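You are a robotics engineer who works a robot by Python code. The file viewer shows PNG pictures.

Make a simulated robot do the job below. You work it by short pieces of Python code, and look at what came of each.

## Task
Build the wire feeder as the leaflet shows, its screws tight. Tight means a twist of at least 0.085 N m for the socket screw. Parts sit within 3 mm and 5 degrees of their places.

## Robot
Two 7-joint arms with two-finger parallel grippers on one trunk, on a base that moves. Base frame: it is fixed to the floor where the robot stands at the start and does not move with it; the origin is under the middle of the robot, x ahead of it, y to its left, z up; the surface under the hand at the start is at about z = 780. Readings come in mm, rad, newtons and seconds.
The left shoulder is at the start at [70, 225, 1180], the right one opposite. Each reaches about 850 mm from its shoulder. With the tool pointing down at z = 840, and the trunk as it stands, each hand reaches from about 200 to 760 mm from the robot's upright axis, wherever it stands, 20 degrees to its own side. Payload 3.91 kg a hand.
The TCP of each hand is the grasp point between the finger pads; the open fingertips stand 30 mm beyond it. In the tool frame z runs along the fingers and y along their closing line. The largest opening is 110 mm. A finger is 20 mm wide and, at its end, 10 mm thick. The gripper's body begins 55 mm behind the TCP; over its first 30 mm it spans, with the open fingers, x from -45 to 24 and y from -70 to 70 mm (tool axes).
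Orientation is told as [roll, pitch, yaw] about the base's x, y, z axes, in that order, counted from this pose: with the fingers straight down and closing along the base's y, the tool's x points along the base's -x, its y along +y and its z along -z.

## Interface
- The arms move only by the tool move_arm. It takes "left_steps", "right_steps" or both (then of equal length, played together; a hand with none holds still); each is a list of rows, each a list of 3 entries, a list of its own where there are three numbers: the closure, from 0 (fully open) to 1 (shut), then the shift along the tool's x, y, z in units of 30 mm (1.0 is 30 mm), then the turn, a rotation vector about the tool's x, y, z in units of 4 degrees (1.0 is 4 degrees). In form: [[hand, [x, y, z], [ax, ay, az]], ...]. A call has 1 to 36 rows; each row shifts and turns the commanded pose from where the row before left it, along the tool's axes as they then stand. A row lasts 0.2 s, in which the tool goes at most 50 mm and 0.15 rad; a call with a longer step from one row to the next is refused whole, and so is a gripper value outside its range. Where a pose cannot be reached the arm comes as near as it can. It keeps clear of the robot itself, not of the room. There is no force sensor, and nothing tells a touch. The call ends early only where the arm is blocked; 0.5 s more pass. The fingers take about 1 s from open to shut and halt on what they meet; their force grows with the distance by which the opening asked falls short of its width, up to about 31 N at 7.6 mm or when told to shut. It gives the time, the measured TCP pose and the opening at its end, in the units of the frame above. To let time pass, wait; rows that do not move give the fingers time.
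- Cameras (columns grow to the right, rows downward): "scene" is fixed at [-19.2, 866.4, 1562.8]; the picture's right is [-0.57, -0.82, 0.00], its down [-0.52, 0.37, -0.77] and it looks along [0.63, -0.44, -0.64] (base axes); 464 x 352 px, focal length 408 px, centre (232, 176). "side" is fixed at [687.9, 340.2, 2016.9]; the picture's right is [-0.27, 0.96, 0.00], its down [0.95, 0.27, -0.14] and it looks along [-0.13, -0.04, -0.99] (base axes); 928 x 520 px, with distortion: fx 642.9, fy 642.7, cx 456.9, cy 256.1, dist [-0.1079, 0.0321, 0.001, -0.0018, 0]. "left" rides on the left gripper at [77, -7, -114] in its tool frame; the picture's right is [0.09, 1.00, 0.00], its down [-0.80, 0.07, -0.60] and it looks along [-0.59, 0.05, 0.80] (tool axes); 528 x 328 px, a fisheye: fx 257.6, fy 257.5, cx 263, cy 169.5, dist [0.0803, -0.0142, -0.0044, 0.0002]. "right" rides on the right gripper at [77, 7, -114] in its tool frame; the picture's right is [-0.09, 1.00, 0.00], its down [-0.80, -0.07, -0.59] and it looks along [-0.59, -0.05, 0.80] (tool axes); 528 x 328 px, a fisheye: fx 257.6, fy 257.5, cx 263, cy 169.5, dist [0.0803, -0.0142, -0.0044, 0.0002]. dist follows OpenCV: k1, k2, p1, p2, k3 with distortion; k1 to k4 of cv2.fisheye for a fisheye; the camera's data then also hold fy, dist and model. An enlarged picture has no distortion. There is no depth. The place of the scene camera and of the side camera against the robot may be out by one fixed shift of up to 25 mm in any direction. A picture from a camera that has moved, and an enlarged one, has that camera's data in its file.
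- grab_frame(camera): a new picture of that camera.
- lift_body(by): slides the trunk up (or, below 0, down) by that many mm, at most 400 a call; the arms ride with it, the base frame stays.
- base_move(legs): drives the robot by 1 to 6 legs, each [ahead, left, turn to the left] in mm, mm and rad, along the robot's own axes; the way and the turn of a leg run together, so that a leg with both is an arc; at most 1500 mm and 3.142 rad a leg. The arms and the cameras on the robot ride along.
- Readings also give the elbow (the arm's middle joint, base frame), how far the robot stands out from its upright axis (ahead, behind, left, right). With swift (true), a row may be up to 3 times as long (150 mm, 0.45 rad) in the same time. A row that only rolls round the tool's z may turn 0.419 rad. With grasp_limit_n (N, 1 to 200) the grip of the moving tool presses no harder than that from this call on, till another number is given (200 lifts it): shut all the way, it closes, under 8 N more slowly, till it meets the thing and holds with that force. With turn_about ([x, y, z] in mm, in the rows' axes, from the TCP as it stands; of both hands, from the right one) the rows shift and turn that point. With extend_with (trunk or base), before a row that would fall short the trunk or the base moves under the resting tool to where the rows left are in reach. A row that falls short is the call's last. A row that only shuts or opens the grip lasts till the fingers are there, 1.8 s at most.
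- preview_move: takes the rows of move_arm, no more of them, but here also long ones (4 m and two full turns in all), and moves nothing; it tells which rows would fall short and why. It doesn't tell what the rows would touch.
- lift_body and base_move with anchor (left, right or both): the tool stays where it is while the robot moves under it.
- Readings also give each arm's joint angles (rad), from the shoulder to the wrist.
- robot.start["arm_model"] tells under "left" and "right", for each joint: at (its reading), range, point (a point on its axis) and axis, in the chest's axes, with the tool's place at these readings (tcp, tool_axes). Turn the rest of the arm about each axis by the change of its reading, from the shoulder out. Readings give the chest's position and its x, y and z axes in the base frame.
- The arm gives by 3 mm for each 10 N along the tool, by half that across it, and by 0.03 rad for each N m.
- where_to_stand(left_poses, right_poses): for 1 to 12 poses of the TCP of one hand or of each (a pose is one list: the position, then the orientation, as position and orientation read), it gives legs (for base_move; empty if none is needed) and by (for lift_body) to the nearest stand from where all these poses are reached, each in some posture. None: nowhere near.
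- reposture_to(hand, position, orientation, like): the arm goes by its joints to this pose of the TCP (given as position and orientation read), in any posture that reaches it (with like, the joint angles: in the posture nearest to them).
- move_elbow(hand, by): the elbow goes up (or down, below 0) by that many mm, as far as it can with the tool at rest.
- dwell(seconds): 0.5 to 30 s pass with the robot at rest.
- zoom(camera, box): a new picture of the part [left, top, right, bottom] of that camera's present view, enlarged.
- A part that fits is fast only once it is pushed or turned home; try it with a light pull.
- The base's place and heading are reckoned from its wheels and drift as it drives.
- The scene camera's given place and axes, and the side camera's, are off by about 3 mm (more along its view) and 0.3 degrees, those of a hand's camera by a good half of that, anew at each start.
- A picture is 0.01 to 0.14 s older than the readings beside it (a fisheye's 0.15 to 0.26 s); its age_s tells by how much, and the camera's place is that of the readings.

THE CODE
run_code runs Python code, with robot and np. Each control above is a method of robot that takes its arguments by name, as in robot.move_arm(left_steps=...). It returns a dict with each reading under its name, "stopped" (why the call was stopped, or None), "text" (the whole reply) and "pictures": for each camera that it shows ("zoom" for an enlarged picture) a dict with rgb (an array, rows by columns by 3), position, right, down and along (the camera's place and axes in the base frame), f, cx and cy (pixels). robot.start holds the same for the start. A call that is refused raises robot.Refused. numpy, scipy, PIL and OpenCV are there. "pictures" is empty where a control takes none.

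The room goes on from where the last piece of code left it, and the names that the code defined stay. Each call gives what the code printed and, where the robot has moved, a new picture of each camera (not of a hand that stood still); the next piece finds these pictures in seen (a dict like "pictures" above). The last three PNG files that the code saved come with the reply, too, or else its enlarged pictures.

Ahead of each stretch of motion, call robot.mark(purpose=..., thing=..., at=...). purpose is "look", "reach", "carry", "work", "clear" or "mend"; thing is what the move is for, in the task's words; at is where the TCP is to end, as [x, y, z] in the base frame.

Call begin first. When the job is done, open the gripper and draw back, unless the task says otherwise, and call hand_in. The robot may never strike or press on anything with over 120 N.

Request:
begin()

```text
The code runs in /workdir/runs/start0.
time_s: 0.0
left_position: [499.3, 224.6, 1096.4]
left_orientation: [0.0, 0.003, -0.001]
left_width: 110.0
left_joint angles: [2.412, 0.623, -2.189, 1.656, -1.463, 0.641, 2.428]
left_elbow: [246.4, 385.9, 1360.0]
right_position: [488.0, -214.2, 1130.2]
right_orientation: [-0.001, 0.001, 0.0]
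right_width: 110.0
right_joint angles: [2.52, 0.567, -2.238, 1.658, -1.463, 0.747, 2.433]
right_elbow: [229.8, -371.6, 1387.7]
trunk travel left (down, up): [-675.0, 265.0]
robot x, y, heading: [2.0, -0.6, 0.001]
stands out: [551.0, 265.0, 467.0, 453.0]
chest position: [5.8, -0.3, 1179.5]
chest axes: [[1.0, 0.0, -0.0041], [0.0, 1.0, -0.0001], [0.0041, 0.0001, 1.0]]
at 0 s; pictures: scene, right, left, side
```

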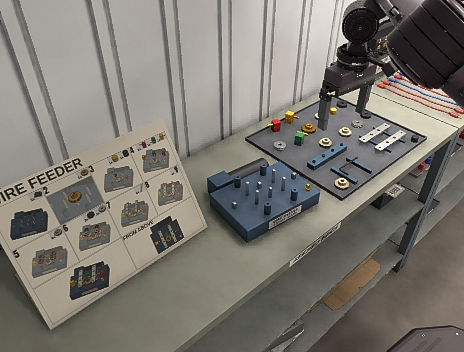

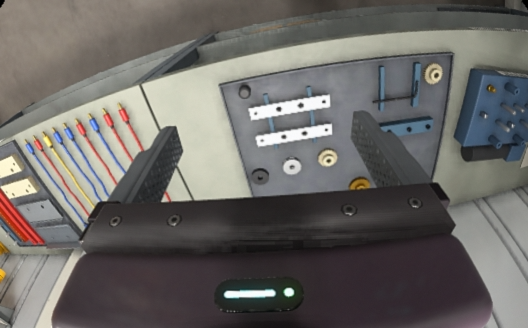

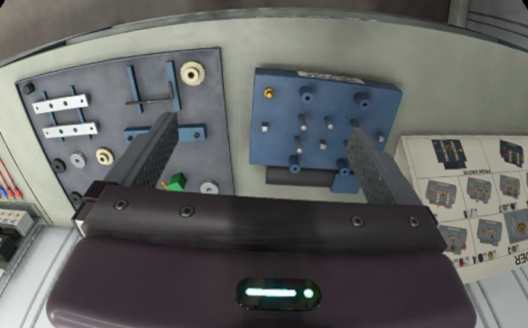

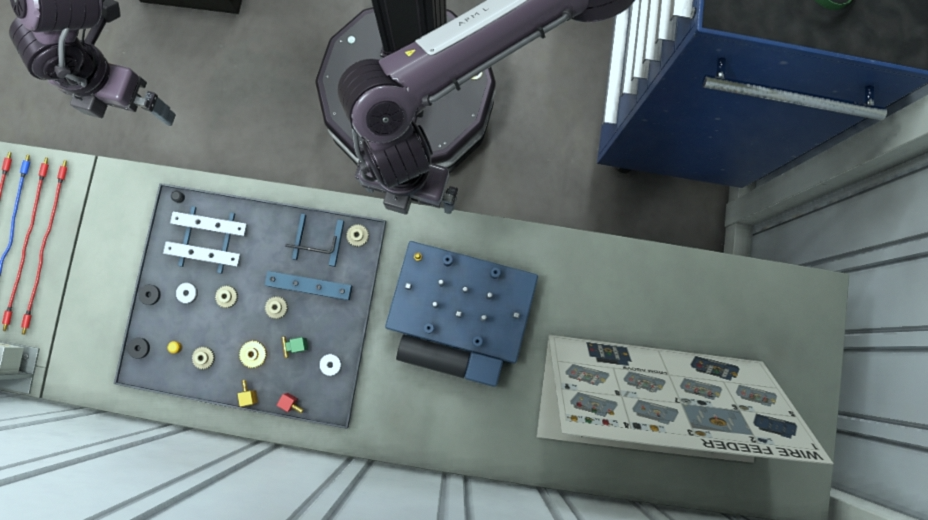

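```python
from PIL import Image
import cv2, json
def sv(p,name):
    Image.fromarray(p['rgb'] if isinstance(p,dict) else p).save(name)
r=robot.zoom(camera='scene',box=[0,120,215,335])
print(r['text']); p=r['pictures']['zoom']; print(p['rgb'].shape,{k:v for k,v in p.items() if k!='rgb'})
sv(p,'a.png')
r=robot.zoom(camera='side',box=[535,325,840,475]); sv(r['pictures']['zoom'],'b.png')
print(robot.start.keys())
print(robot.start['arm_model'])
```

```text
1.64 times; it has an f, cx and cy of its own
(352, 464, 3) {'position': array([ -19.2,  866.4, 1562.8]), 'right': array([-0.5745, -0.8185,  0.    ]), 'down': array([-0.5214,  0.3659, -0.7709]), 'along': array([ 0.631 , -0.4429, -0.637 ]), 'f': 667.3, 'cx': 379.8, 'cy': 91.7, 'age_s': 0.045}
dict_keys(['stopped', 'text', 'time_s', 'left_position', 'left_orientation', 'left_width', 'left_joint angles', 'left_elbow', 'right_position', 'right_orientation', 'right_width', 'right_joint angles', 'right_elbow', 'trunk travel left (down, up)', 'robot x, y, heading', 'stands out', 'chest position', 'chest axes', 'pictures', 'arm_model'])
{'left': {'at': [2.41152, 0.62326, -2.18952, 1.65684, -1.46259, 0.64106, 2.42793], 'range': [[-1.15192, 2.96706], [-0.40143, 2.56563], [-2.56563, 2.56563], [0.03491, 2.51327], [-1.46608, 1.46608], [-2.00713, 2.00713], [-3.00197, 3.00197]], 'point': [[65.1, 154.9, 0.5], [65.1, 224.9, 0.5], [113.6, 277.4, 55.1], [241.8, 386.8, 182.1], [453.4, 195.1, 170.9], [487.8, 224.5, 111.0], [488.2, 224.5, 56.0]], 'axis': [[0.0, -1.0, -0.0001], [-0.7479, -0.0001, 0.6638], [-0.539, -0.5836, -0.6073], [0.3846, 0.4709, -0.7939], [-0.6015, -0.5246, -0.6025], [-0.6546, 0.756, -0.0048], [-0.0074, -0.0001, 1.0]], 'slides': [False, False, False, False, False, False, False], 'tcp': [489.2, 224.5, -78.9], 'tool_axes': [[-1.0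, 0.0001, -0.0074], [0.0001, 1.0, 0.0001], [0.0074, 0.0001, -1.0]]}, 'right': {'at': [2.51956, 0.56706, -2.23786, 1.65859, -1.46259, 0.74718, 2.43386], 'range': [[-1.15192, 2.96706], [-0.40143, 2.56563], [-2.56563, 2.56563], [0.03491, 2.51327], [-1.46608, 1.46608], [-2.00713, 2.00713], [-3.00197, 3.00197]], 'point': [[65.1, -155.1, 0.5], [65.1, -225.1, 0.4], [109.1, -273.4, 62.3], [226.7, -373.0, 206.4], [438.1, -181.0, 198.9], [477.2, -214.2, 144.1], [477.6, -214.2, 89.1]], 'axis': [[0.0, -1.0, -0.0001], [0.8151, 0.0, -0.5793], [0.4886, -0.5372, 0.6875], [-0.4479, 0.5218, 0.726], [0.5523, -0.4771, 0.6836], [0.6505, 0.7595, 0.0044], [0.0071, -0.0002, -1.0]], 'slides': [False, False, False, False, False, False, False], 'tcp': [478.5, -214.2, -45.9], 'tool_axes': [[-1.0, 0.0005, -0.0071], [0.0005, 1.0, -0.0002], [0.0071, -0.0002, -1.0]]}}
at 0 s; pictures: a.png, b.png
```

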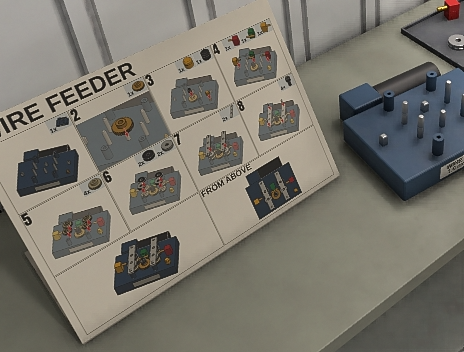

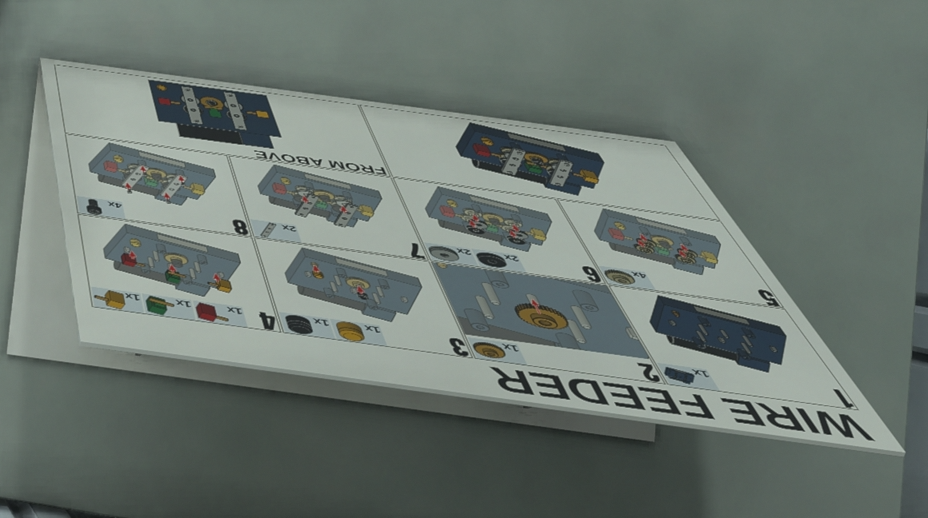

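```python
def zm(cam,box):
    return robot.zoom(camera=cam,box=list(box))['pictures']['zoom']
def zc(cam,cx,cy,k=6):
    W,H={'scene':(464,352),'side':(928,520),'left':(528,328),'right':(528,328)}[cam]
    w,h=W/k/2,H/k/2
    cx=min(max(cx,w),W-w);cy=min(max(cy,h),H-h)
    return zm(cam,[cx-w,cy-h,cx+w,cy+h])
def up(a,k=2): return cv2.resize(a,None,fx=k,fy=k,interpolation=cv2.INTER_CUBIC)
ims=[zc('scene',x,y)['rgb'] for x,y in [(35,218),(72,200),(118,178),(155,157),(48,258),(95,232),(133,210),(170,190),(88,280),(167,232)]]
sv(up(np.vstack([np.hstack(ims[0:2]),np.hstack(ims[2:4])]),1.6),'a.png')
sv(up(np.vstack([np.hstack(ims[4:6]),np.hstack(ims[6:8])]),1.6),'b.png')
sv(up(np.hstack(ims[8:10]),1.8),'c.png')
```

```text
at 0 s; pictures: a.png, b.png, c.png
```

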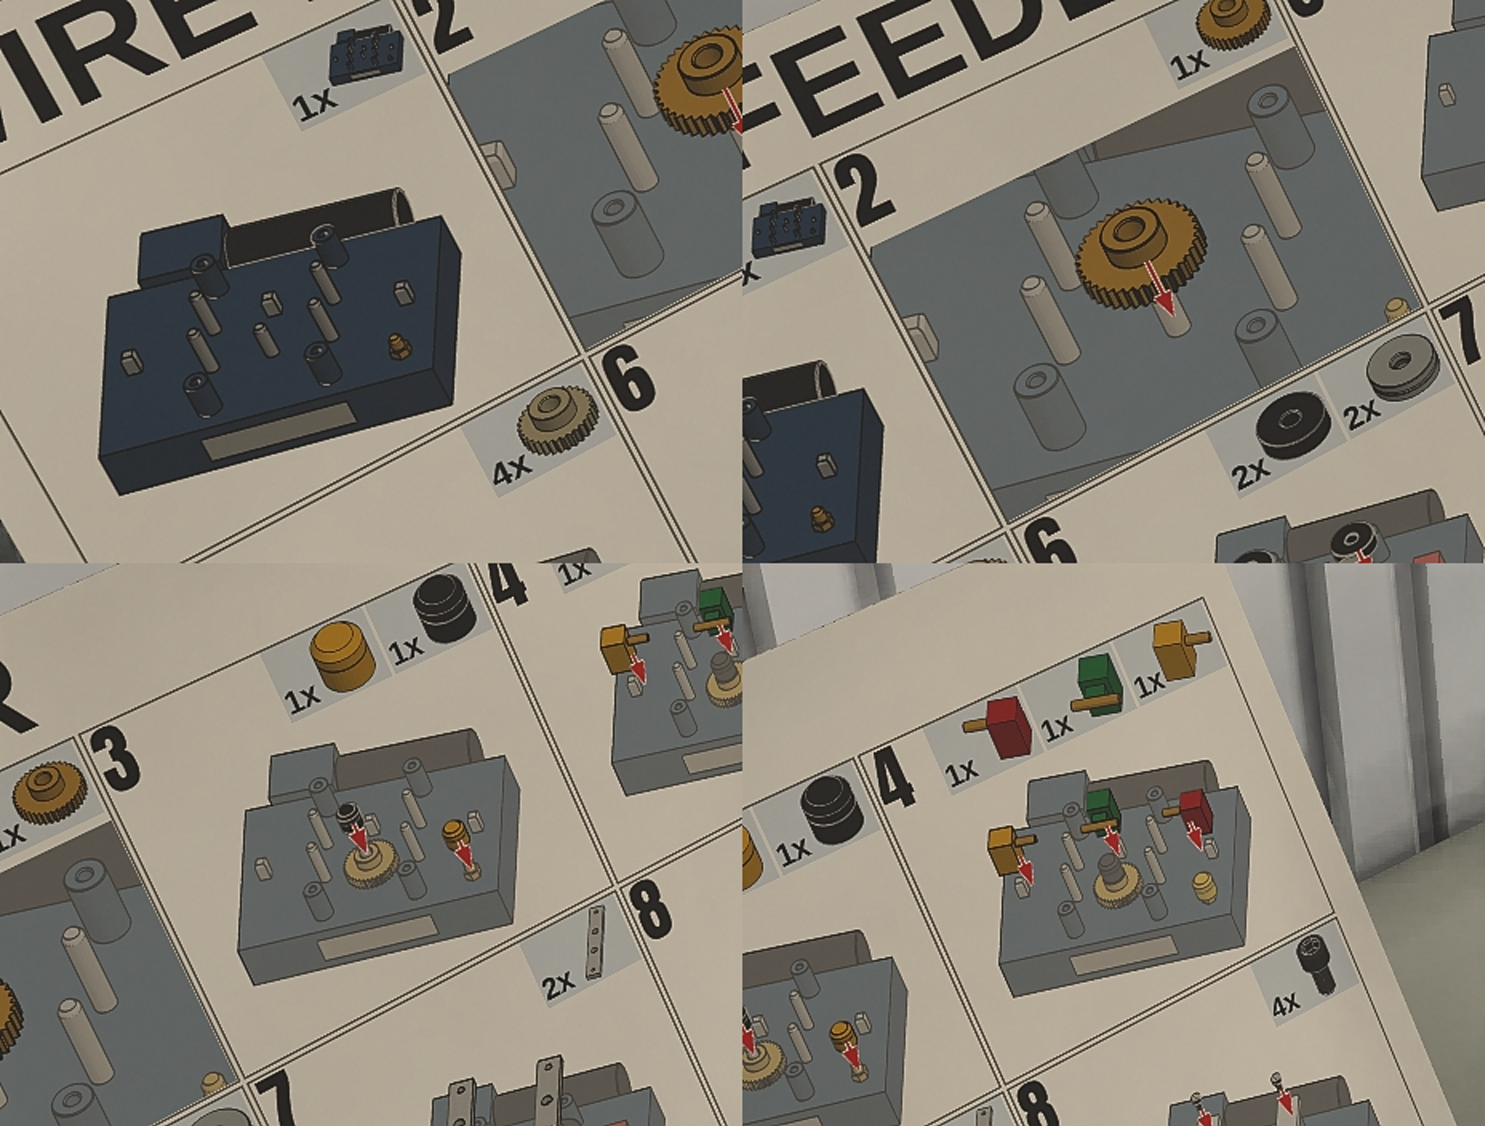

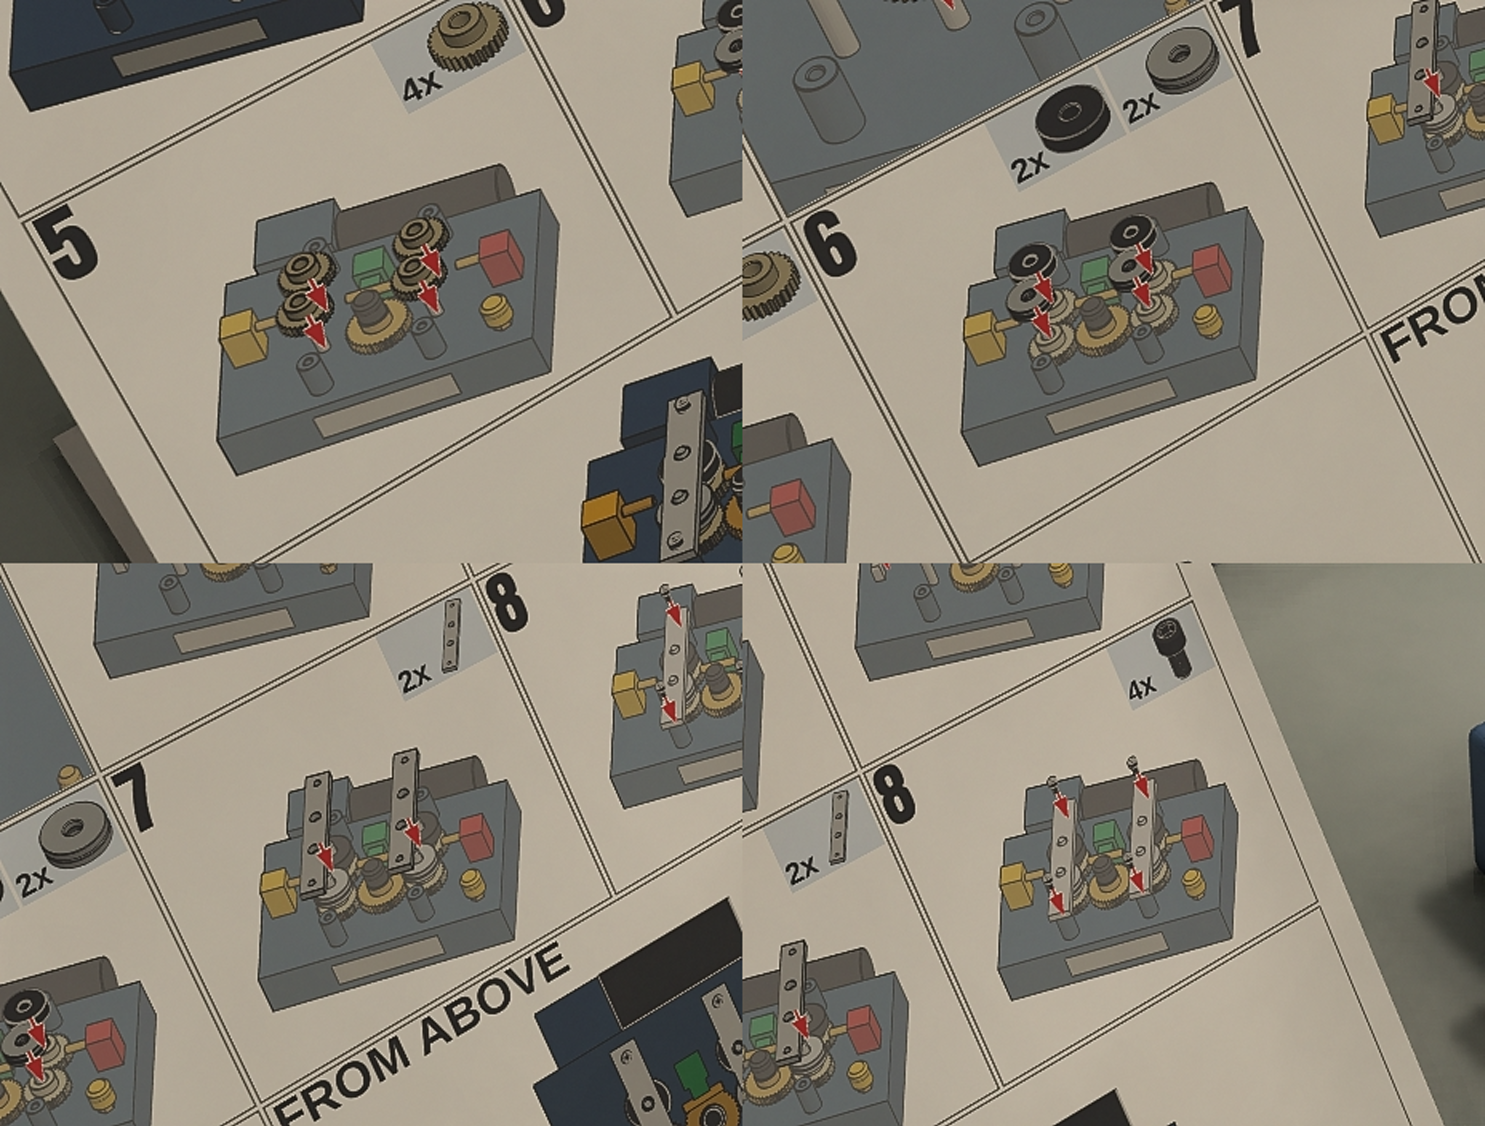

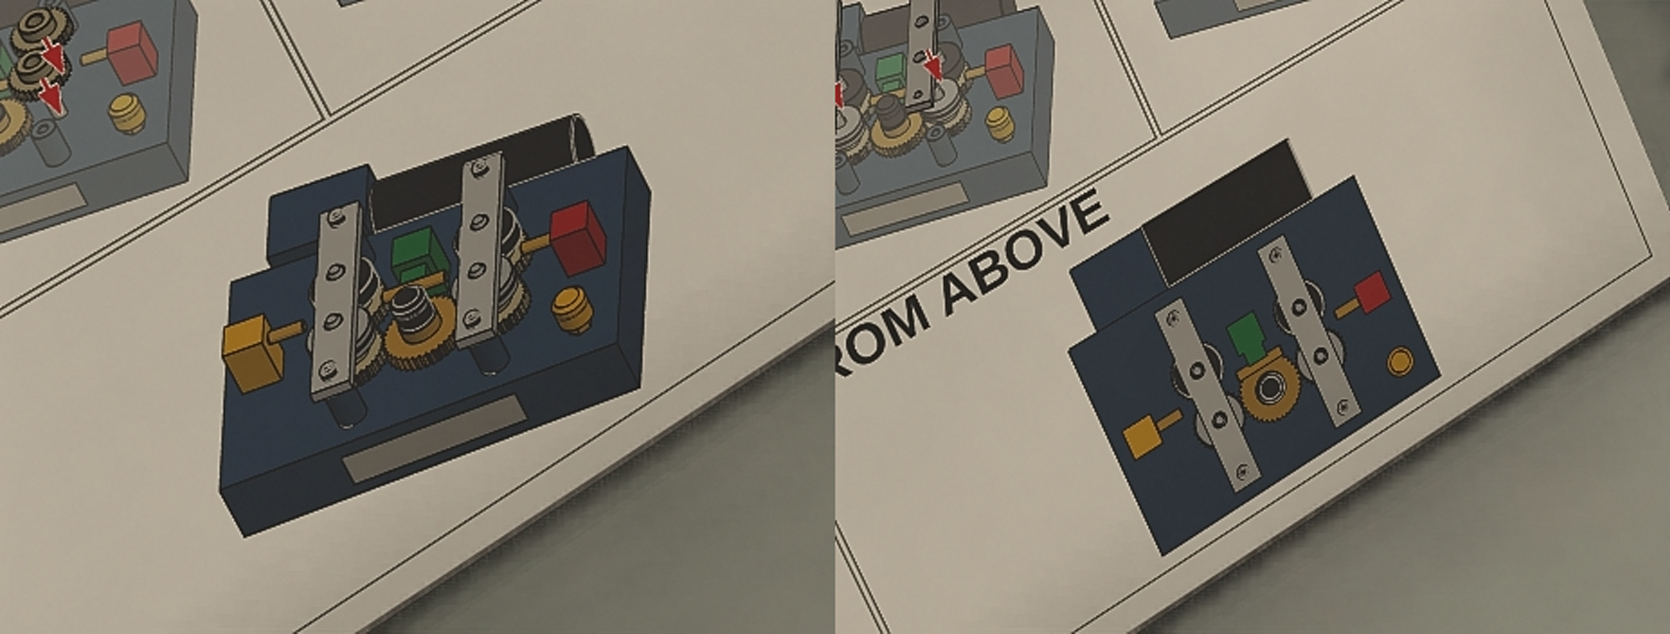

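```python
S1=zm('side',[100,170,400,440]); sv(up(S1['rgb'],1.6),'a.png')
S2=zm('side',[370,230,560,400]); sv(up(S2['rgb'],1.6),'b.png')
ims=[zc('scene',x,y)['rgb'] for x,y in [(265,195),(335,168),(300,135),(375,128)]]
sv(up(np.vstack([np.hstack(ims[0:2]),np.hstack(ims[2:4])]),1.6),'c.png')
```

```text
at 0 s; pictures: a.png, b.png, c.png
```

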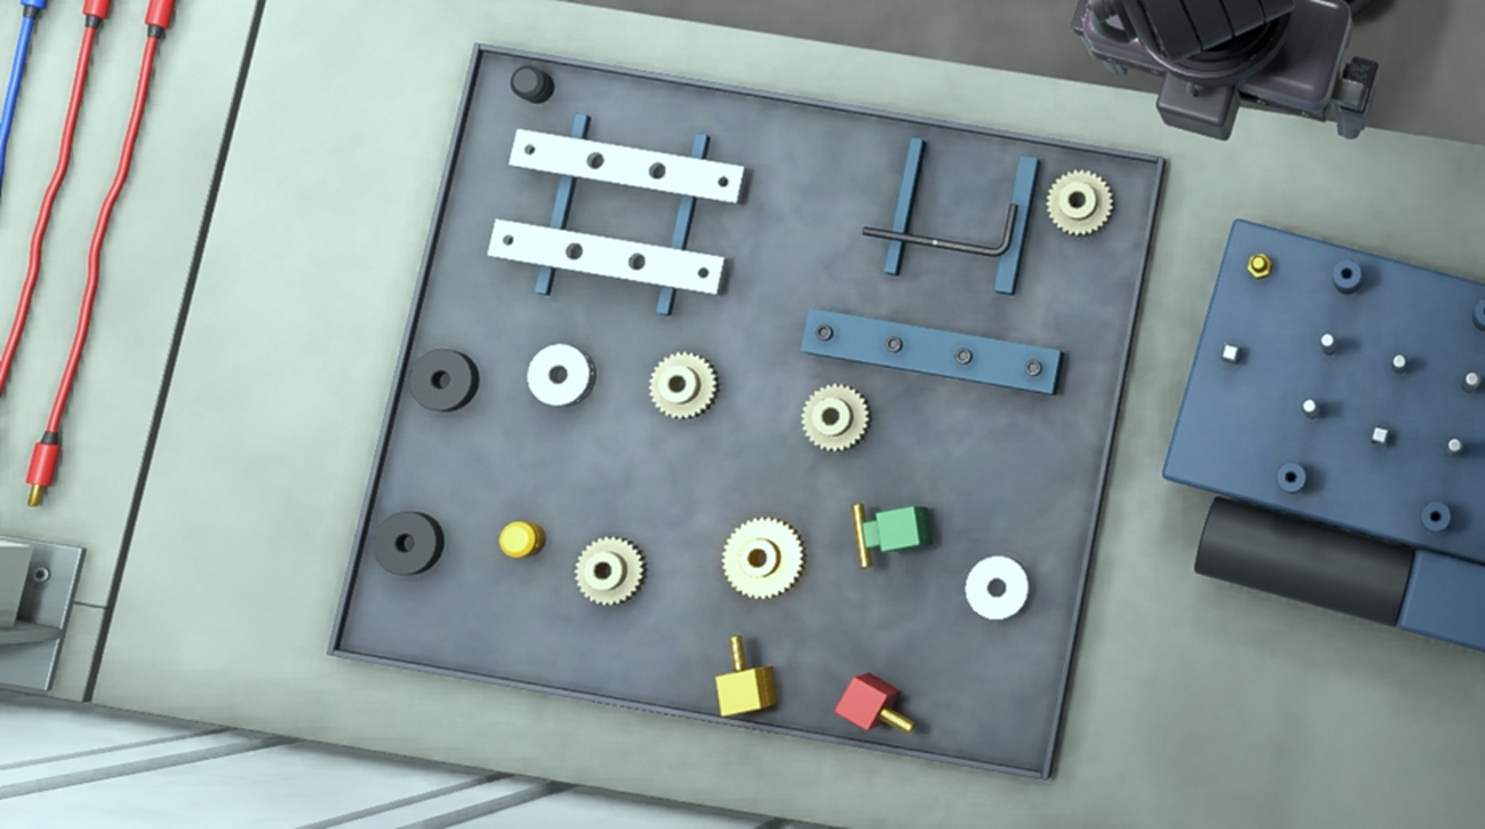

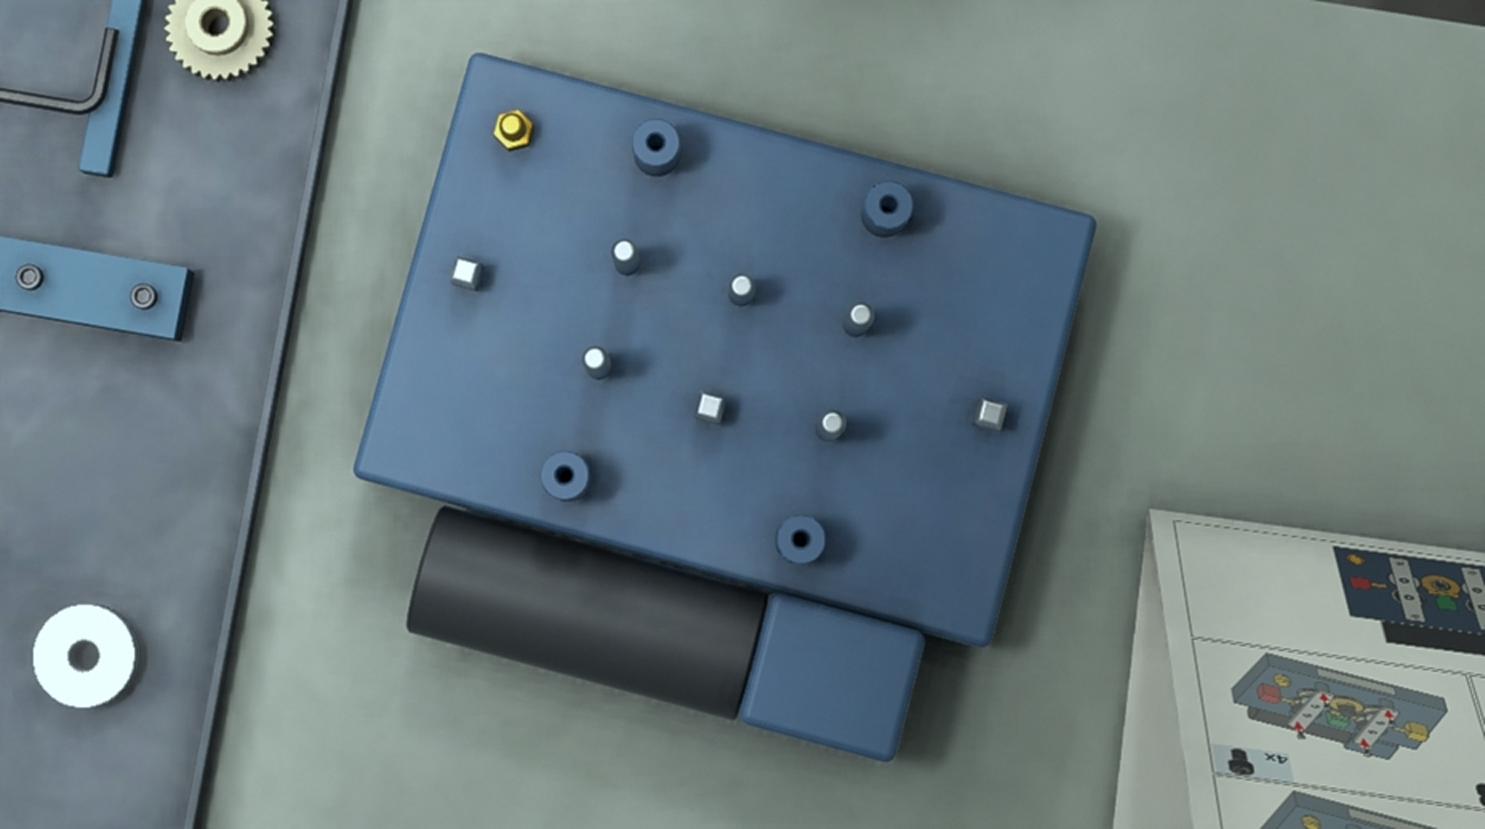

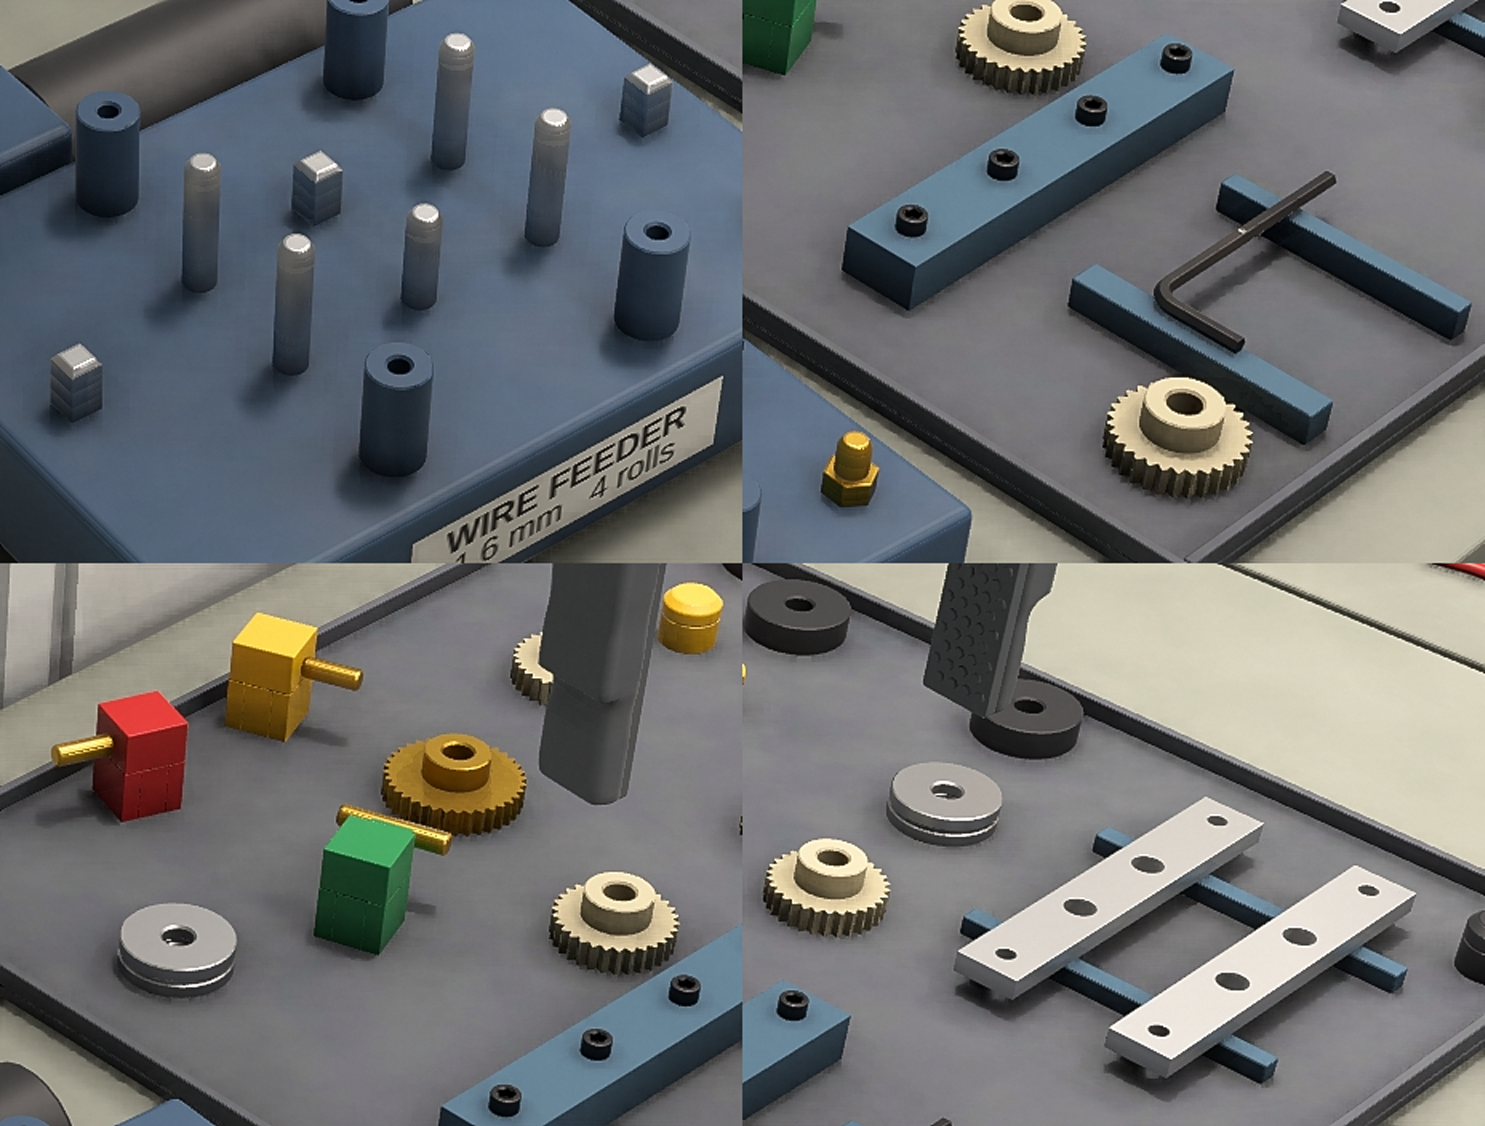

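```python
for c in ['left','right','side','scene']:
    print(c,{k:v for k,v in robot.start['pictures'][c].items() if k!='rgb'})
L1=zm('left',[240,60,410,190]); print({k:v for k,v in L1.items() if k!='rgb'},L1['rgb'].shape)
L2=zm('left',[100,50,240,150]); print({k:v for k,v in L2.items() if k!='rgb'})
R1=zm('right',[215,60,455,200]); print({k:v for k,v in R1.items() if k!='rgb'})
print({k:v for k,v in S1.items() if k!='rgb'})
sv(up(L1['rgb'],2),'a.png');sv(up(L2['rgb'],2),'b.png');sv(up(R1['rgb'],2),'c.png')
```

```text
left {'position': array([ 421.4,  217.9, 1210.9]), 'right': array([-8.690e-02,  9.962e-01,  6.000e-04]), 'down': array([0.8009, 0.0695, 0.5947]), 'along': array([ 0.5924,  0.0522, -0.8039]), 'f': 257.6, 'cx': 263.0, 'cy': 169.5, 'fy': 257.5, 'dist': array([ 0.0803, -0.0142, -0.0044,  0.0002]), 'model': 'fisheye', 'age_s': 0.23}
right {'position': array([ 410.4, -208.2, 1243.4]), 'right': array([ 0.089 ,  0.9961, -0.0011]), 'down': array([ 0.8016, -0.071 ,  0.5937]), 'along': array([ 0.5913, -0.0537, -0.8047]), 'f': 257.6, 'cx': 263.0, 'cy': 169.5, 'fy': 257.5, 'dist': array([ 0.0803, -0.0142, -0.0044,  0.0002]), 'model': 'fisheye', 'age_s': 0.215}
side {'position': array([ 687.9,  340.2, 2016.9]), 'right': array([-0.2748,  0.9615,  0.    ]), 'down': array([ 0.952 ,  0.2721, -0.14  ]), 'along': array([-0.1346, -0.0385, -0.9902]), 'f': 642.9, 'cx': 456.9, 'cy': 256.1, 'fy': 642.7, 'dist': array([-0.1079,  0.0321,  0.001 , -0.0018,  0.    ]), 'model': 'radial', 'age_s': 0.048}
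scene {'position': array([ -19.2,  866.4, 1562.8]), 'right': array([-0.5745, -0.8185,  0.    ]), 'down': array([-0.5214,  0.3659, -0.7709]), 'along': array([ 0.631 , -0.4429, -0.637 ]), 'f': 407.6, 'cx': 232.0, 'cy': 176.0, 'age_s': 0.045}
{'position': array([ 421.4,  217.9, 1210.9]), 'right': array([-8.690e-02,  9.962e-01,  6.000e-04]), 'down': array([0.8009, 0.0695, 0.5947]), 'along': array([ 0.5924,  0.0522, -0.8039]), 'f': 701.2, 'cx': 65.7, 'cy': 405.4, 'age_s': 0.23} (528, 528, 3)
{'position': array([ 421.4,  217.9, 1210.9]), 'right': array([-8.690e-02,  9.962e-01,  6.000e-04]), 'down': array([0.8009, 0.0695, 0.5947]), 'along': array([ 0.5924,  0.0522, -0.8039]), 'f': 790.4, 'cx': 598.6, 'cy': 513.4, 'age_s': 0.23}
{'position': array([ 410.4, -208.2, 1243.4]), 'right': array([ 0.089 ,  0.9961, -0.0011]), 'down': array([ 0.8016, -0.071 ,  0.5937]), 'along': array([ 0.5913, -0.0537, -0.8047]), 'f': 467.8, 'cx': 92.1, 'cy': 355.4, 'age_s': 0.215}
{'position': array([ 687.9,  340.2, 2016.9]), 'right': array([-0.2748,  0.9615,  0.    ]), 'down': array([ 0.952 ,  0.2721, -0.14  ]), 'along': array([-0.1346, -0.0385, -0.9902]), 'f': 1190.5, 'cx': 859.3, 'cy': 165.1, 'age_s': 0.048}
at 0 s; pictures: a.png, b.png, c.png
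```

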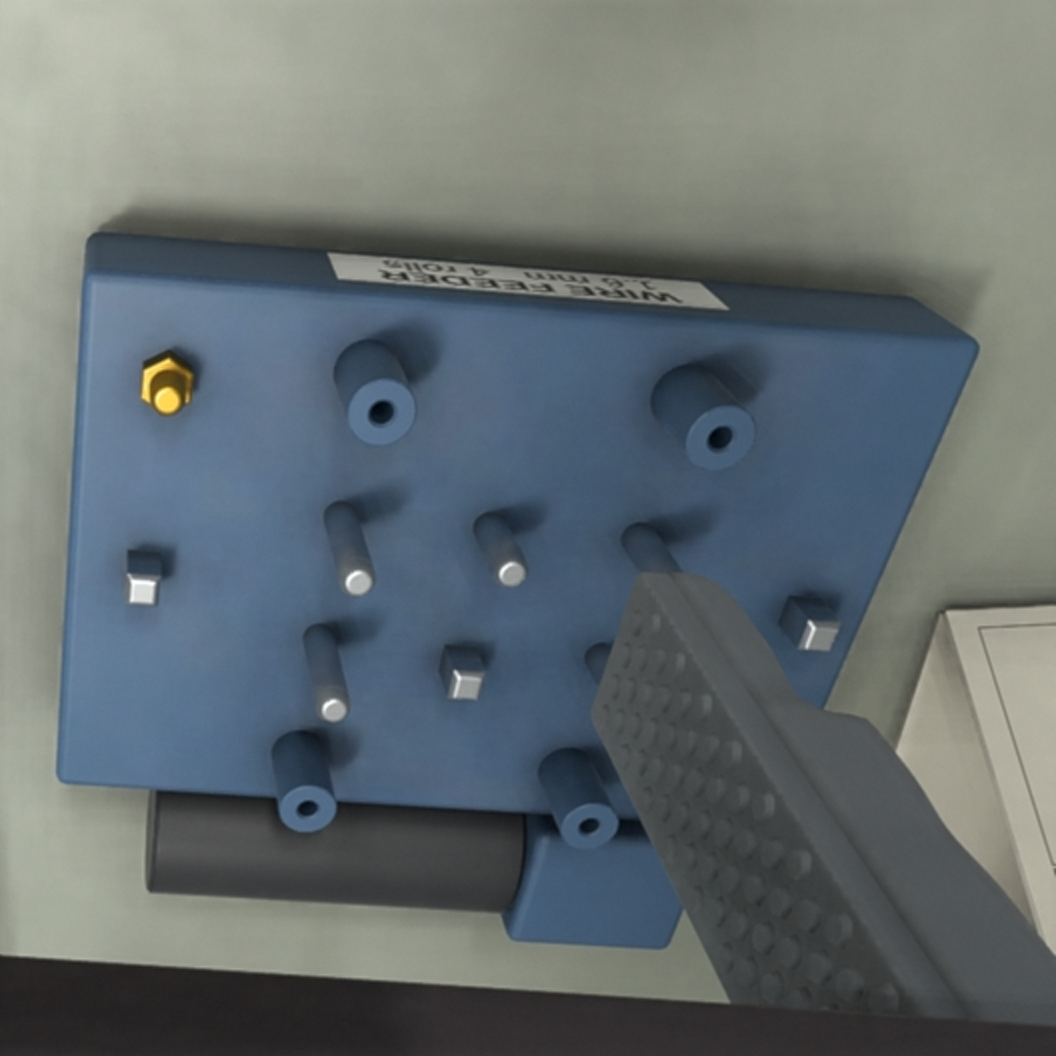

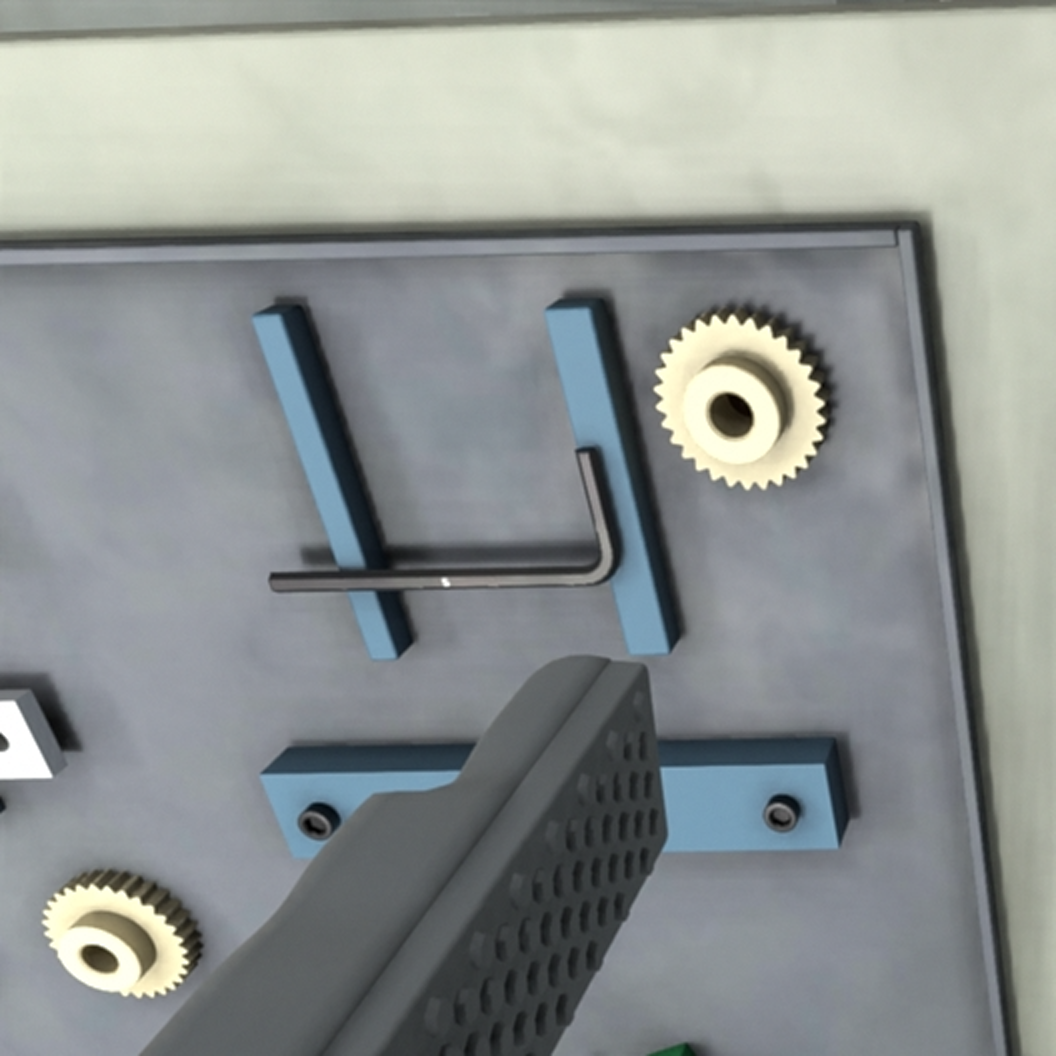

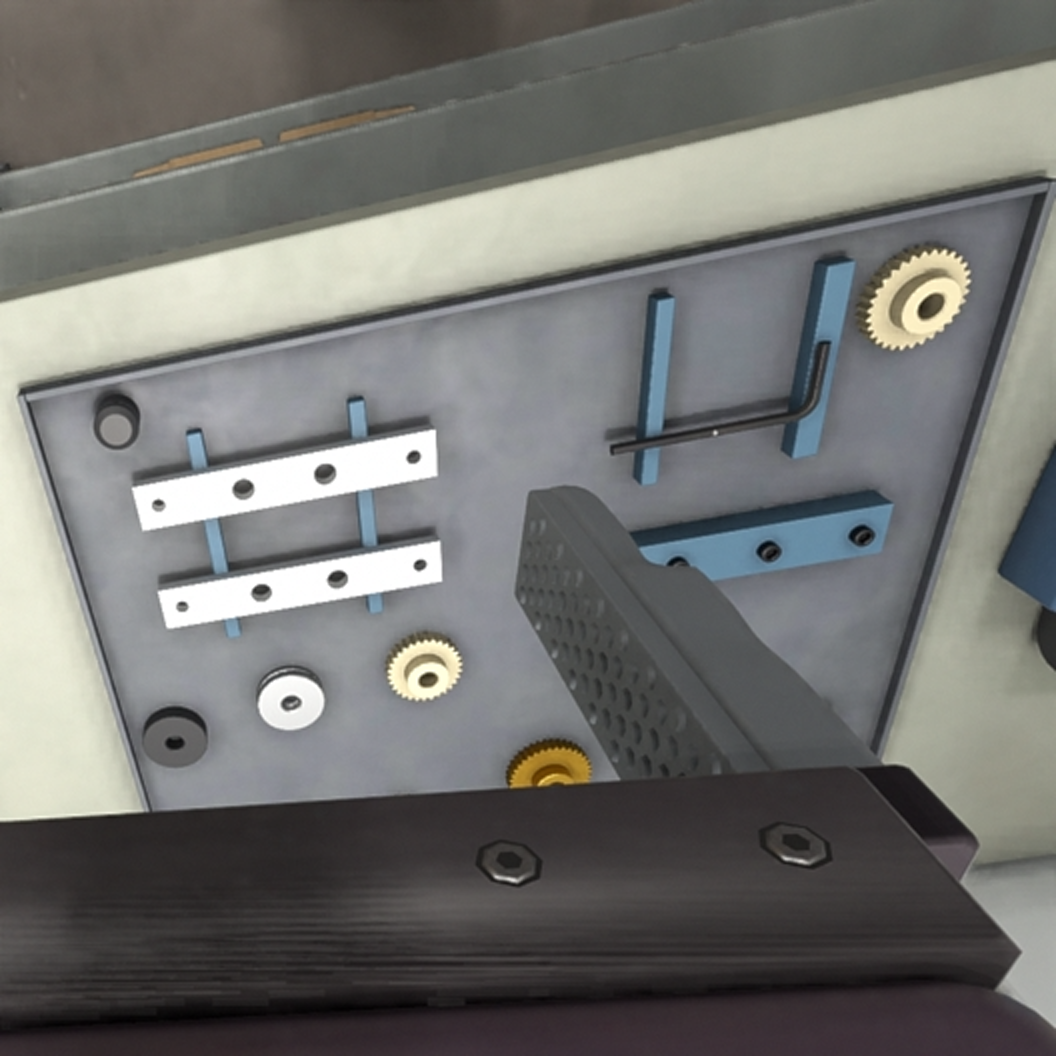

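```python
import time
from scipy.spatial.transform import Rotation as Rot
from scipy.optimize import least_squares
np.set_printoptions(precision=3,suppress=True,linewidth=160)
def camR(p):
    M=np.array([p['right'],p['down'],p['along']],float)
    U,_,Vt=np.linalg.svd(M); return U@Vt
def proj(p,X):
    X=np.asarray(X,float); c=(X-p['position'])@camR(p).T
    return np.stack([p['f']*c[...,0]/c[...,2]+p['cx'],p['f']*c[...,1]/c[...,2]+p['cy']],-1)
def ray(p,u,v):
    d=np.array([(u-p['cx'])/p['f'],(v-p['cy'])/p['f'],1.])@camR(p); return d/np.linalg.norm(d)
def onz(p,u,v,z):
    d=ray(p,u,v); return p['position']+d*(z-p['position'][2])/d[2]
def tri(obs):
    A=np.zeros((3,3));b=np.zeros(3)
    for p,u,v in obs:
        d=ray(p,u,v);M=np.eye(3)-np.outer(d,d);A+=M;b+=M@p['position']
    X=np.linalg.solve(A,b)
    return X,[float(np.linalg.norm(np.cross(ray(p,u,v),X-p['position']))) for p,u,v in obs]
C=[zc('scene',x,y) for x,y in [(265,195),(335,168),(300,135),(375,128)]]
O={}
def add(n,p,u,v,k,ox=0,oy=0): O.setdefault(n,[]).append((p,(u-ox)/k,(v-oy)/k))
for n,uv in dict(N=(513,126),A=(655,142),B=(888,205),C=(564,475),D=(800,539),P1=(623,251),P0=(741,287),P2=(860,315),P3=(594,359),P4=(832,423),Q1=(464,272),Q0=(709,406),Q2=(991,414)).items(): add(n,S2,*uv,1.6)
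for n,uv in dict(N=(167,399),A=(381,411),B=(720,437),C=(307,808),D=(589,825),P1=(357,581),P0=(511,572),P3=(333,709),Q1=(142,590),Q0=(464,685),Q2=(818,634)).items(): add(n,L1,*uv,2)
for n,uv in dict(A=(657,233),B=(399,365),D=(109,110),P1=(553,118),P0=(425,213),P2=(297,243),P3=(457,42),P4=(202,162),Q1=(648,75),Q0=(319,162),Q2=(76,356)).items(): add(n,C[0],*uv,1.6)
add('N',C[1],854,439,1.6,742.4,0)
for n,uv in dict(g1=(1076,200),g2=(830,416),g3=(677,384),g4=(603,571),G=(757,558),s1=(1033,368),s2=(963,356),s3=(894,344),s4=(824,332),w1=(996,588),w2=(557,374),k1=(440,380),k2=(405,543),b1a=(723,182),b1b=(657,170),b1c=(595,160),b1d=(529,149),b2a=(703,272),b2b=(636,261),b2c=(574,251),b2d=(508,240),capk=(528,82),capy=(518,539)).items(): add(n,S1,*uv,1.6)
for n,uv in dict(g1=(730,414),g2=(99,958),s1=(780,815),s4=(315,823)).items(): add(n,L2,*uv,2)
for n,uv in dict(g1=(931,305),g3=(427,680),s1=(863,536),s2=(770,552),w2=(290,703),k1=(174,743),b1a=(414,457),b1b=(325,473),b1c=(243,488),b1d=(158,505),b2a=(420,565),b2b=(338,578),b2c=(261,592),b2d=(182,606),capk=(116,428)).items(): add(n,R1,*uv,2)
for n,uv in dict(g1=(1186,402),g2=(1025,12),s1=(911,215),s2=(1003,158),s3=(1091,104),s4=(1177,53)).items(): add(n,C[1],*uv,1.6,742.4,0)
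for n,uv in dict(G=(459,750),w1=(178,936),capy=(693,597)).items(): add(n,C[2],*uv,1.6,0,563.2)
for n,uv in dict(g3=(834,857),w2=(947,790),k1=(1028,705),k2=(799,603),b1a=(1158,1030),b1b=(1232,981),b1c=(1299,936),b1d=(1368,890),b2a=(1005,954),b2b=(1079,907),b2c=(1147,864),b2d=(1217,821)).items(): add(n,C[3],*uv,1.6,742.4,563.2)
def cname(p): return {-19:'scene',687:'side',421:'left',410:'right'}[int(p['position'][0])]
names=[n for n in O if len(O[n])>1]
def corr(p,t,w):
    q=dict(p); Rm=Rot.from_rotvec(w).as_matrix(); M=camR(p)@Rm.T
    q['position']=p['position']+t; q['right'],q['down'],q['along']=M; return q
cams=['scene','side','left','right']
def res(x):
    sh=x[:3]; cc={c:x[3+6*i:9+6*i] for i,c in enumerate(cams)}; X=x[27:].reshape(-1,3)
    r=[sh/15]
    for c in cams:
        s=1 if c in('scene','side') else .6
        r+= [cc[c][:3]/(2.5*s),cc[c][3:]/(0.004*s)]
    for n,Xi in zip(names,X):
        for p,u,v in O[n]:
            c=cname(p); q=corr(p,cc[c][:3]+(sh if c in('scene','side') else 0),cc[c][3:])
            r.append((proj(q,Xi)-[u,v])/0.6)
    return np.concatenate(r)
x0=np.concatenate([np.zeros(27)]+[tri(O[n])[0] for n in names])
sol=least_squares(res,x0,x_scale='jac'); x=sol.x
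print('rms',np.sqrt(np.mean(sol.fun[27:]**2))*.6, 'shift',x[:3]); print(x[3:27].reshape(4,6)*[1,1,1,1000,1000,1000])
PT=dict(zip(names,x[27:].reshape(-1,3)))
for n in names: print(n,PT[n].round(1))
FIX={c:(x[3+6*i:6+6*i]+(x[:3] if i<2 else 0),x[6+6*i:9+6*i]) for i,c in enumerate(cams)}
print({k:robot.start[k] for k in ['left_position','left_orientation','left_width']})
```

```text
rms 5.461697842147696 shift [ 13.175 126.629 -30.08 ]
[[ 15.185  -2.901 -25.157 -69.17    0.539 -34.937]
 [-14.82    6.418  24.321 -76.661 -12.22  -32.313]
 [ 11.537  -5.602 -15.072  69.041  22.714  43.768]
 [-11.669   4.336  15.373  16.709   4.301  -2.056]]
N [555.5 267.2 827.9]
A [550.3 323.5 836.7]
B [550.  418.4 834.7]
C [678.  325.2 840.5]
D [678.1 418.  838.4]
P1 [594.2 324.1 848.7]
P0 [594.  371.  835.6]
P2 [594.2 418.6 846.7]
P3 [634.9 324.7 850.3]
P4 [635.8 418.  846.6]
Q1 [612.8 265.8 828.7]
Q0 [638.8 370.6 824.2]
Q2 [613.2 477.6 821.8]
g1 [538.3 141.7 801.9]
g2 [729.  -30.8 778.3]
g3 [715.9 -85.3 810.7]
G [810.9  -4.1 804.2]
s1 [646.8 147.8 805.9]
s2 [652.9  94.4 806. ]
s3 [657.3  46.5 806.8]
s4 [648.5  32.1 826.2]
w1 [792.4 148.5 786.7]
w2 [ 728.7 -166.1  807.5]
k1 [ 750.2 -239.1  812.2]
k2 [ 858.9 -234.   808.5]
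b1a [582.1 -97.4 806.4]
b1b [ 585.2 -142.3  809.1]
b1c [ 588.2 -184.1  811.9]
b1d [ 591.4 -228.2  815.2]
b2a [642.6 -91.8 806.6]
b2b [ 645.9 -136.5  809.3]
b2c [ 649.  -178.6  812. ]
b2d [ 652.  -222.7  815. ]
capk [ 548.8 -242.9  818. ]
capy [ 837.4 -158.9  811.6]
{'left_position': [499.3, 224.6, 1096.4], 'left_orientation': [0.0, 0.003, -0.001], 'left_width': 110.0}
at 0 s; pictures: 024_zoom.png, 025_zoom.png, 026_zoom.png
```

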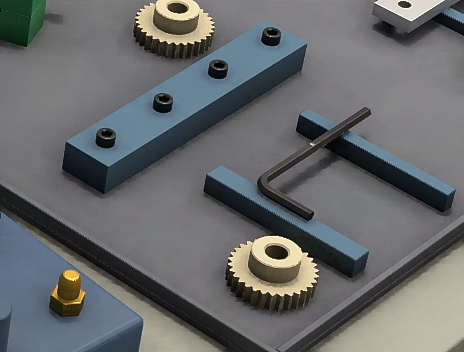

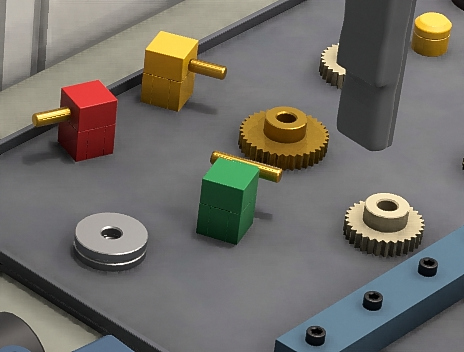

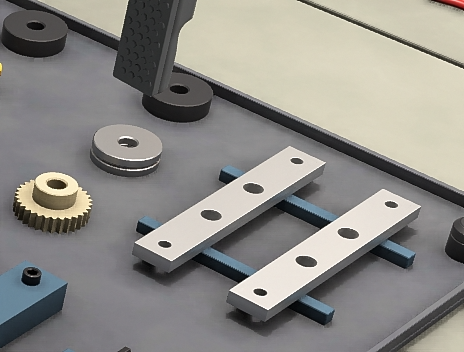

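```python
o=[t for t in O['g2'] if t[0] is L2][0]; O['g2']=[t for t in O['g2'] if t[0] is not L2]; O['g3'].append(o)
x0=np.concatenate([np.zeros(27)]+[tri(O[n])[0] for n in names])
sol=least_squares(res,x0,x_scale='jac',loss='soft_l1'); x=sol.x
print('rms',np.sqrt(np.mean(sol.fun[27:]**2))*.6, 'shift',x[:3]); print(x[3:27].reshape(4,6)*[1,1,1,1000,1000,1000])
PT=dict(zip(names,x[27:].reshape(-1,3)))
i=27
for n in names:
    k=len(O[n]); print(n,PT[n].round(1),(sol.fun[i:i+2*k]*.6).round(1)); i+=2*k
FIX={c:(x[3+6*i:6+6*i]+(x[:3] if i<2 else 0),x[6+6*i:9+6*i]) for i,c in enumerate(cams)}
```

```text
rms 0.23476211731814187 shift [ 8.028 14.271 -8.243]
[[ 0.335  0.281 -0.275 -1.615 -2.269  4.422]
 [-0.135  0.008  0.073 -0.499  1.362 -2.468]
 [-0.56  -0.062  0.139 -0.271  0.381  1.208]
 [ 0.476 -0.041 -0.067  1.329 -0.044 -2.128]]
N [554.6 239.7 842.7] [-0.8 -0.5  0.5  0.6  0.   0.3]
A [547.7 294.3 855.7] [ 0.2  0.2 -0.1 -0.3 -0.  -0.2]
B [546.7 384.4 856. ] [ 0.2 -0.1 -0.2 -0.2 -0.2 -0.2]
C [675.8 295.9 856.6] [-0.1  0.   0.1 -0. ]
D [674.6 385.9 856. ] [ 0.2 -0.  -0.2 -0.6 -0.2 -0.3]
P1 [591.5 294.8 866.5] [ 0.2  0.5 -0.  -0.2  0.3 -0.1]
P0 [590.9 339.9 854.6] [ 0.1 -0.3 -0.3  0.  -0.3 -0. ]
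P2 [590.2 384.8 866.8] [-0.1 -0.1 -0.1 -0. ]
P3 [632.5 295.4 866.7] [ 0.   0.2  0.1 -0.3  0.1 -0.1]
P4 [631.2 385.6 866.8] [0.2 0.2 0.2 0. ]
Q1 [612.8 238.  841.1] [ 0.2  0.  -0.2  0.3  0.2  0.1]
Q0 [636.3 340.1 841.1] [-0.3  0.2  0.5  0.1  0.3  0.1]
Q2 [610.2 442.2 840.9] [-0.6 -0.2  0.3  1.2  0.1  0.4]
g1 [541.9 111.7 803.8] [ 0.4 -0.5 -0.6 -0.1  0.   0.1 -0.6  0. ]
g2 [717.5   2.7 803.1] [ 0.2  0.4  0.2 -0. ]
g3 [724.3 -97.6 803.5] [-0.5 -0.2  0.2 -0.4 -0.5 -0.  -0.2 -0.1]
G [813.9 -13.9 803.5] [-0.1 -0.2 -0.1  0. ]
s1 [653.3 117.4 806.6] [-0.1 -0.1  0.1  0.1  0.   0.3  0.1  0.1]
s2 [658.2  72.6 807. ] [-0.2 -0.   0.2  0.4  0.1  0.2]
s3 [662.7  28.4 807.7] [-0.1 -0.1 -0.1  0. ]
s4 [667.6 -17.  807. ] [-0.3 -0.1  0.3  0.1  0.1  0. ]
w1 [791.7 134.  794.7] [ 0.   0.1  0.  -0. ]
w2 [ 739.6 -175.5  795.5] [ 0.2  0.3 -0.1 -0.2  0.1 -0.1]
k1 [ 763.4 -246.5  795.4] [-0.1  0.   0.1 -0.2 -0.  -0. ]
k2 [ 866.3 -232.5  795.8] [-0. -0. -0.  0.]
b1a [ 592.5 -111.8  800.2] [ 0.1 -0.2 -0.2 -0.1 -0.1 -0.1]
b1b [ 597.  -155.1  800.2] [ 0.1  0.1 -0.   0.   0.1 -0. ]
b1c [ 601.5 -196.   800.2] [ 0.  -0.1  0.   0.4  0.1  0.1]
b1d [ 606.3 -239.4  800.1] [ 0. -0. -0.  0. -0. -0.]
b2a [ 652.2 -105.3  799.8] [ 0.2  0.4 -0.1 -0.5  0.1 -0.2]
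b2b [ 656.8 -148.5  800. ] [ 0.6  0.2 -0.2  0.3  0.2 -0. ]
b2c [ 661.4 -189.5  799.9] [ 0.  -0.  -0.   0.2  0.   0.1]
b2d [ 666.  -232.8  799.7] [ 0.  -0.2 -0.1 -0.  -0.2 -0. ]
capk [ 564.8 -255.   800.3] [-0.3  0.1  0.2 -0.2]
capy [ 843.7 -162.   802.6] [-0.1 -0.1 -0.1  0. ]
at 0 s; pictures: none, as the robot has not moved
```

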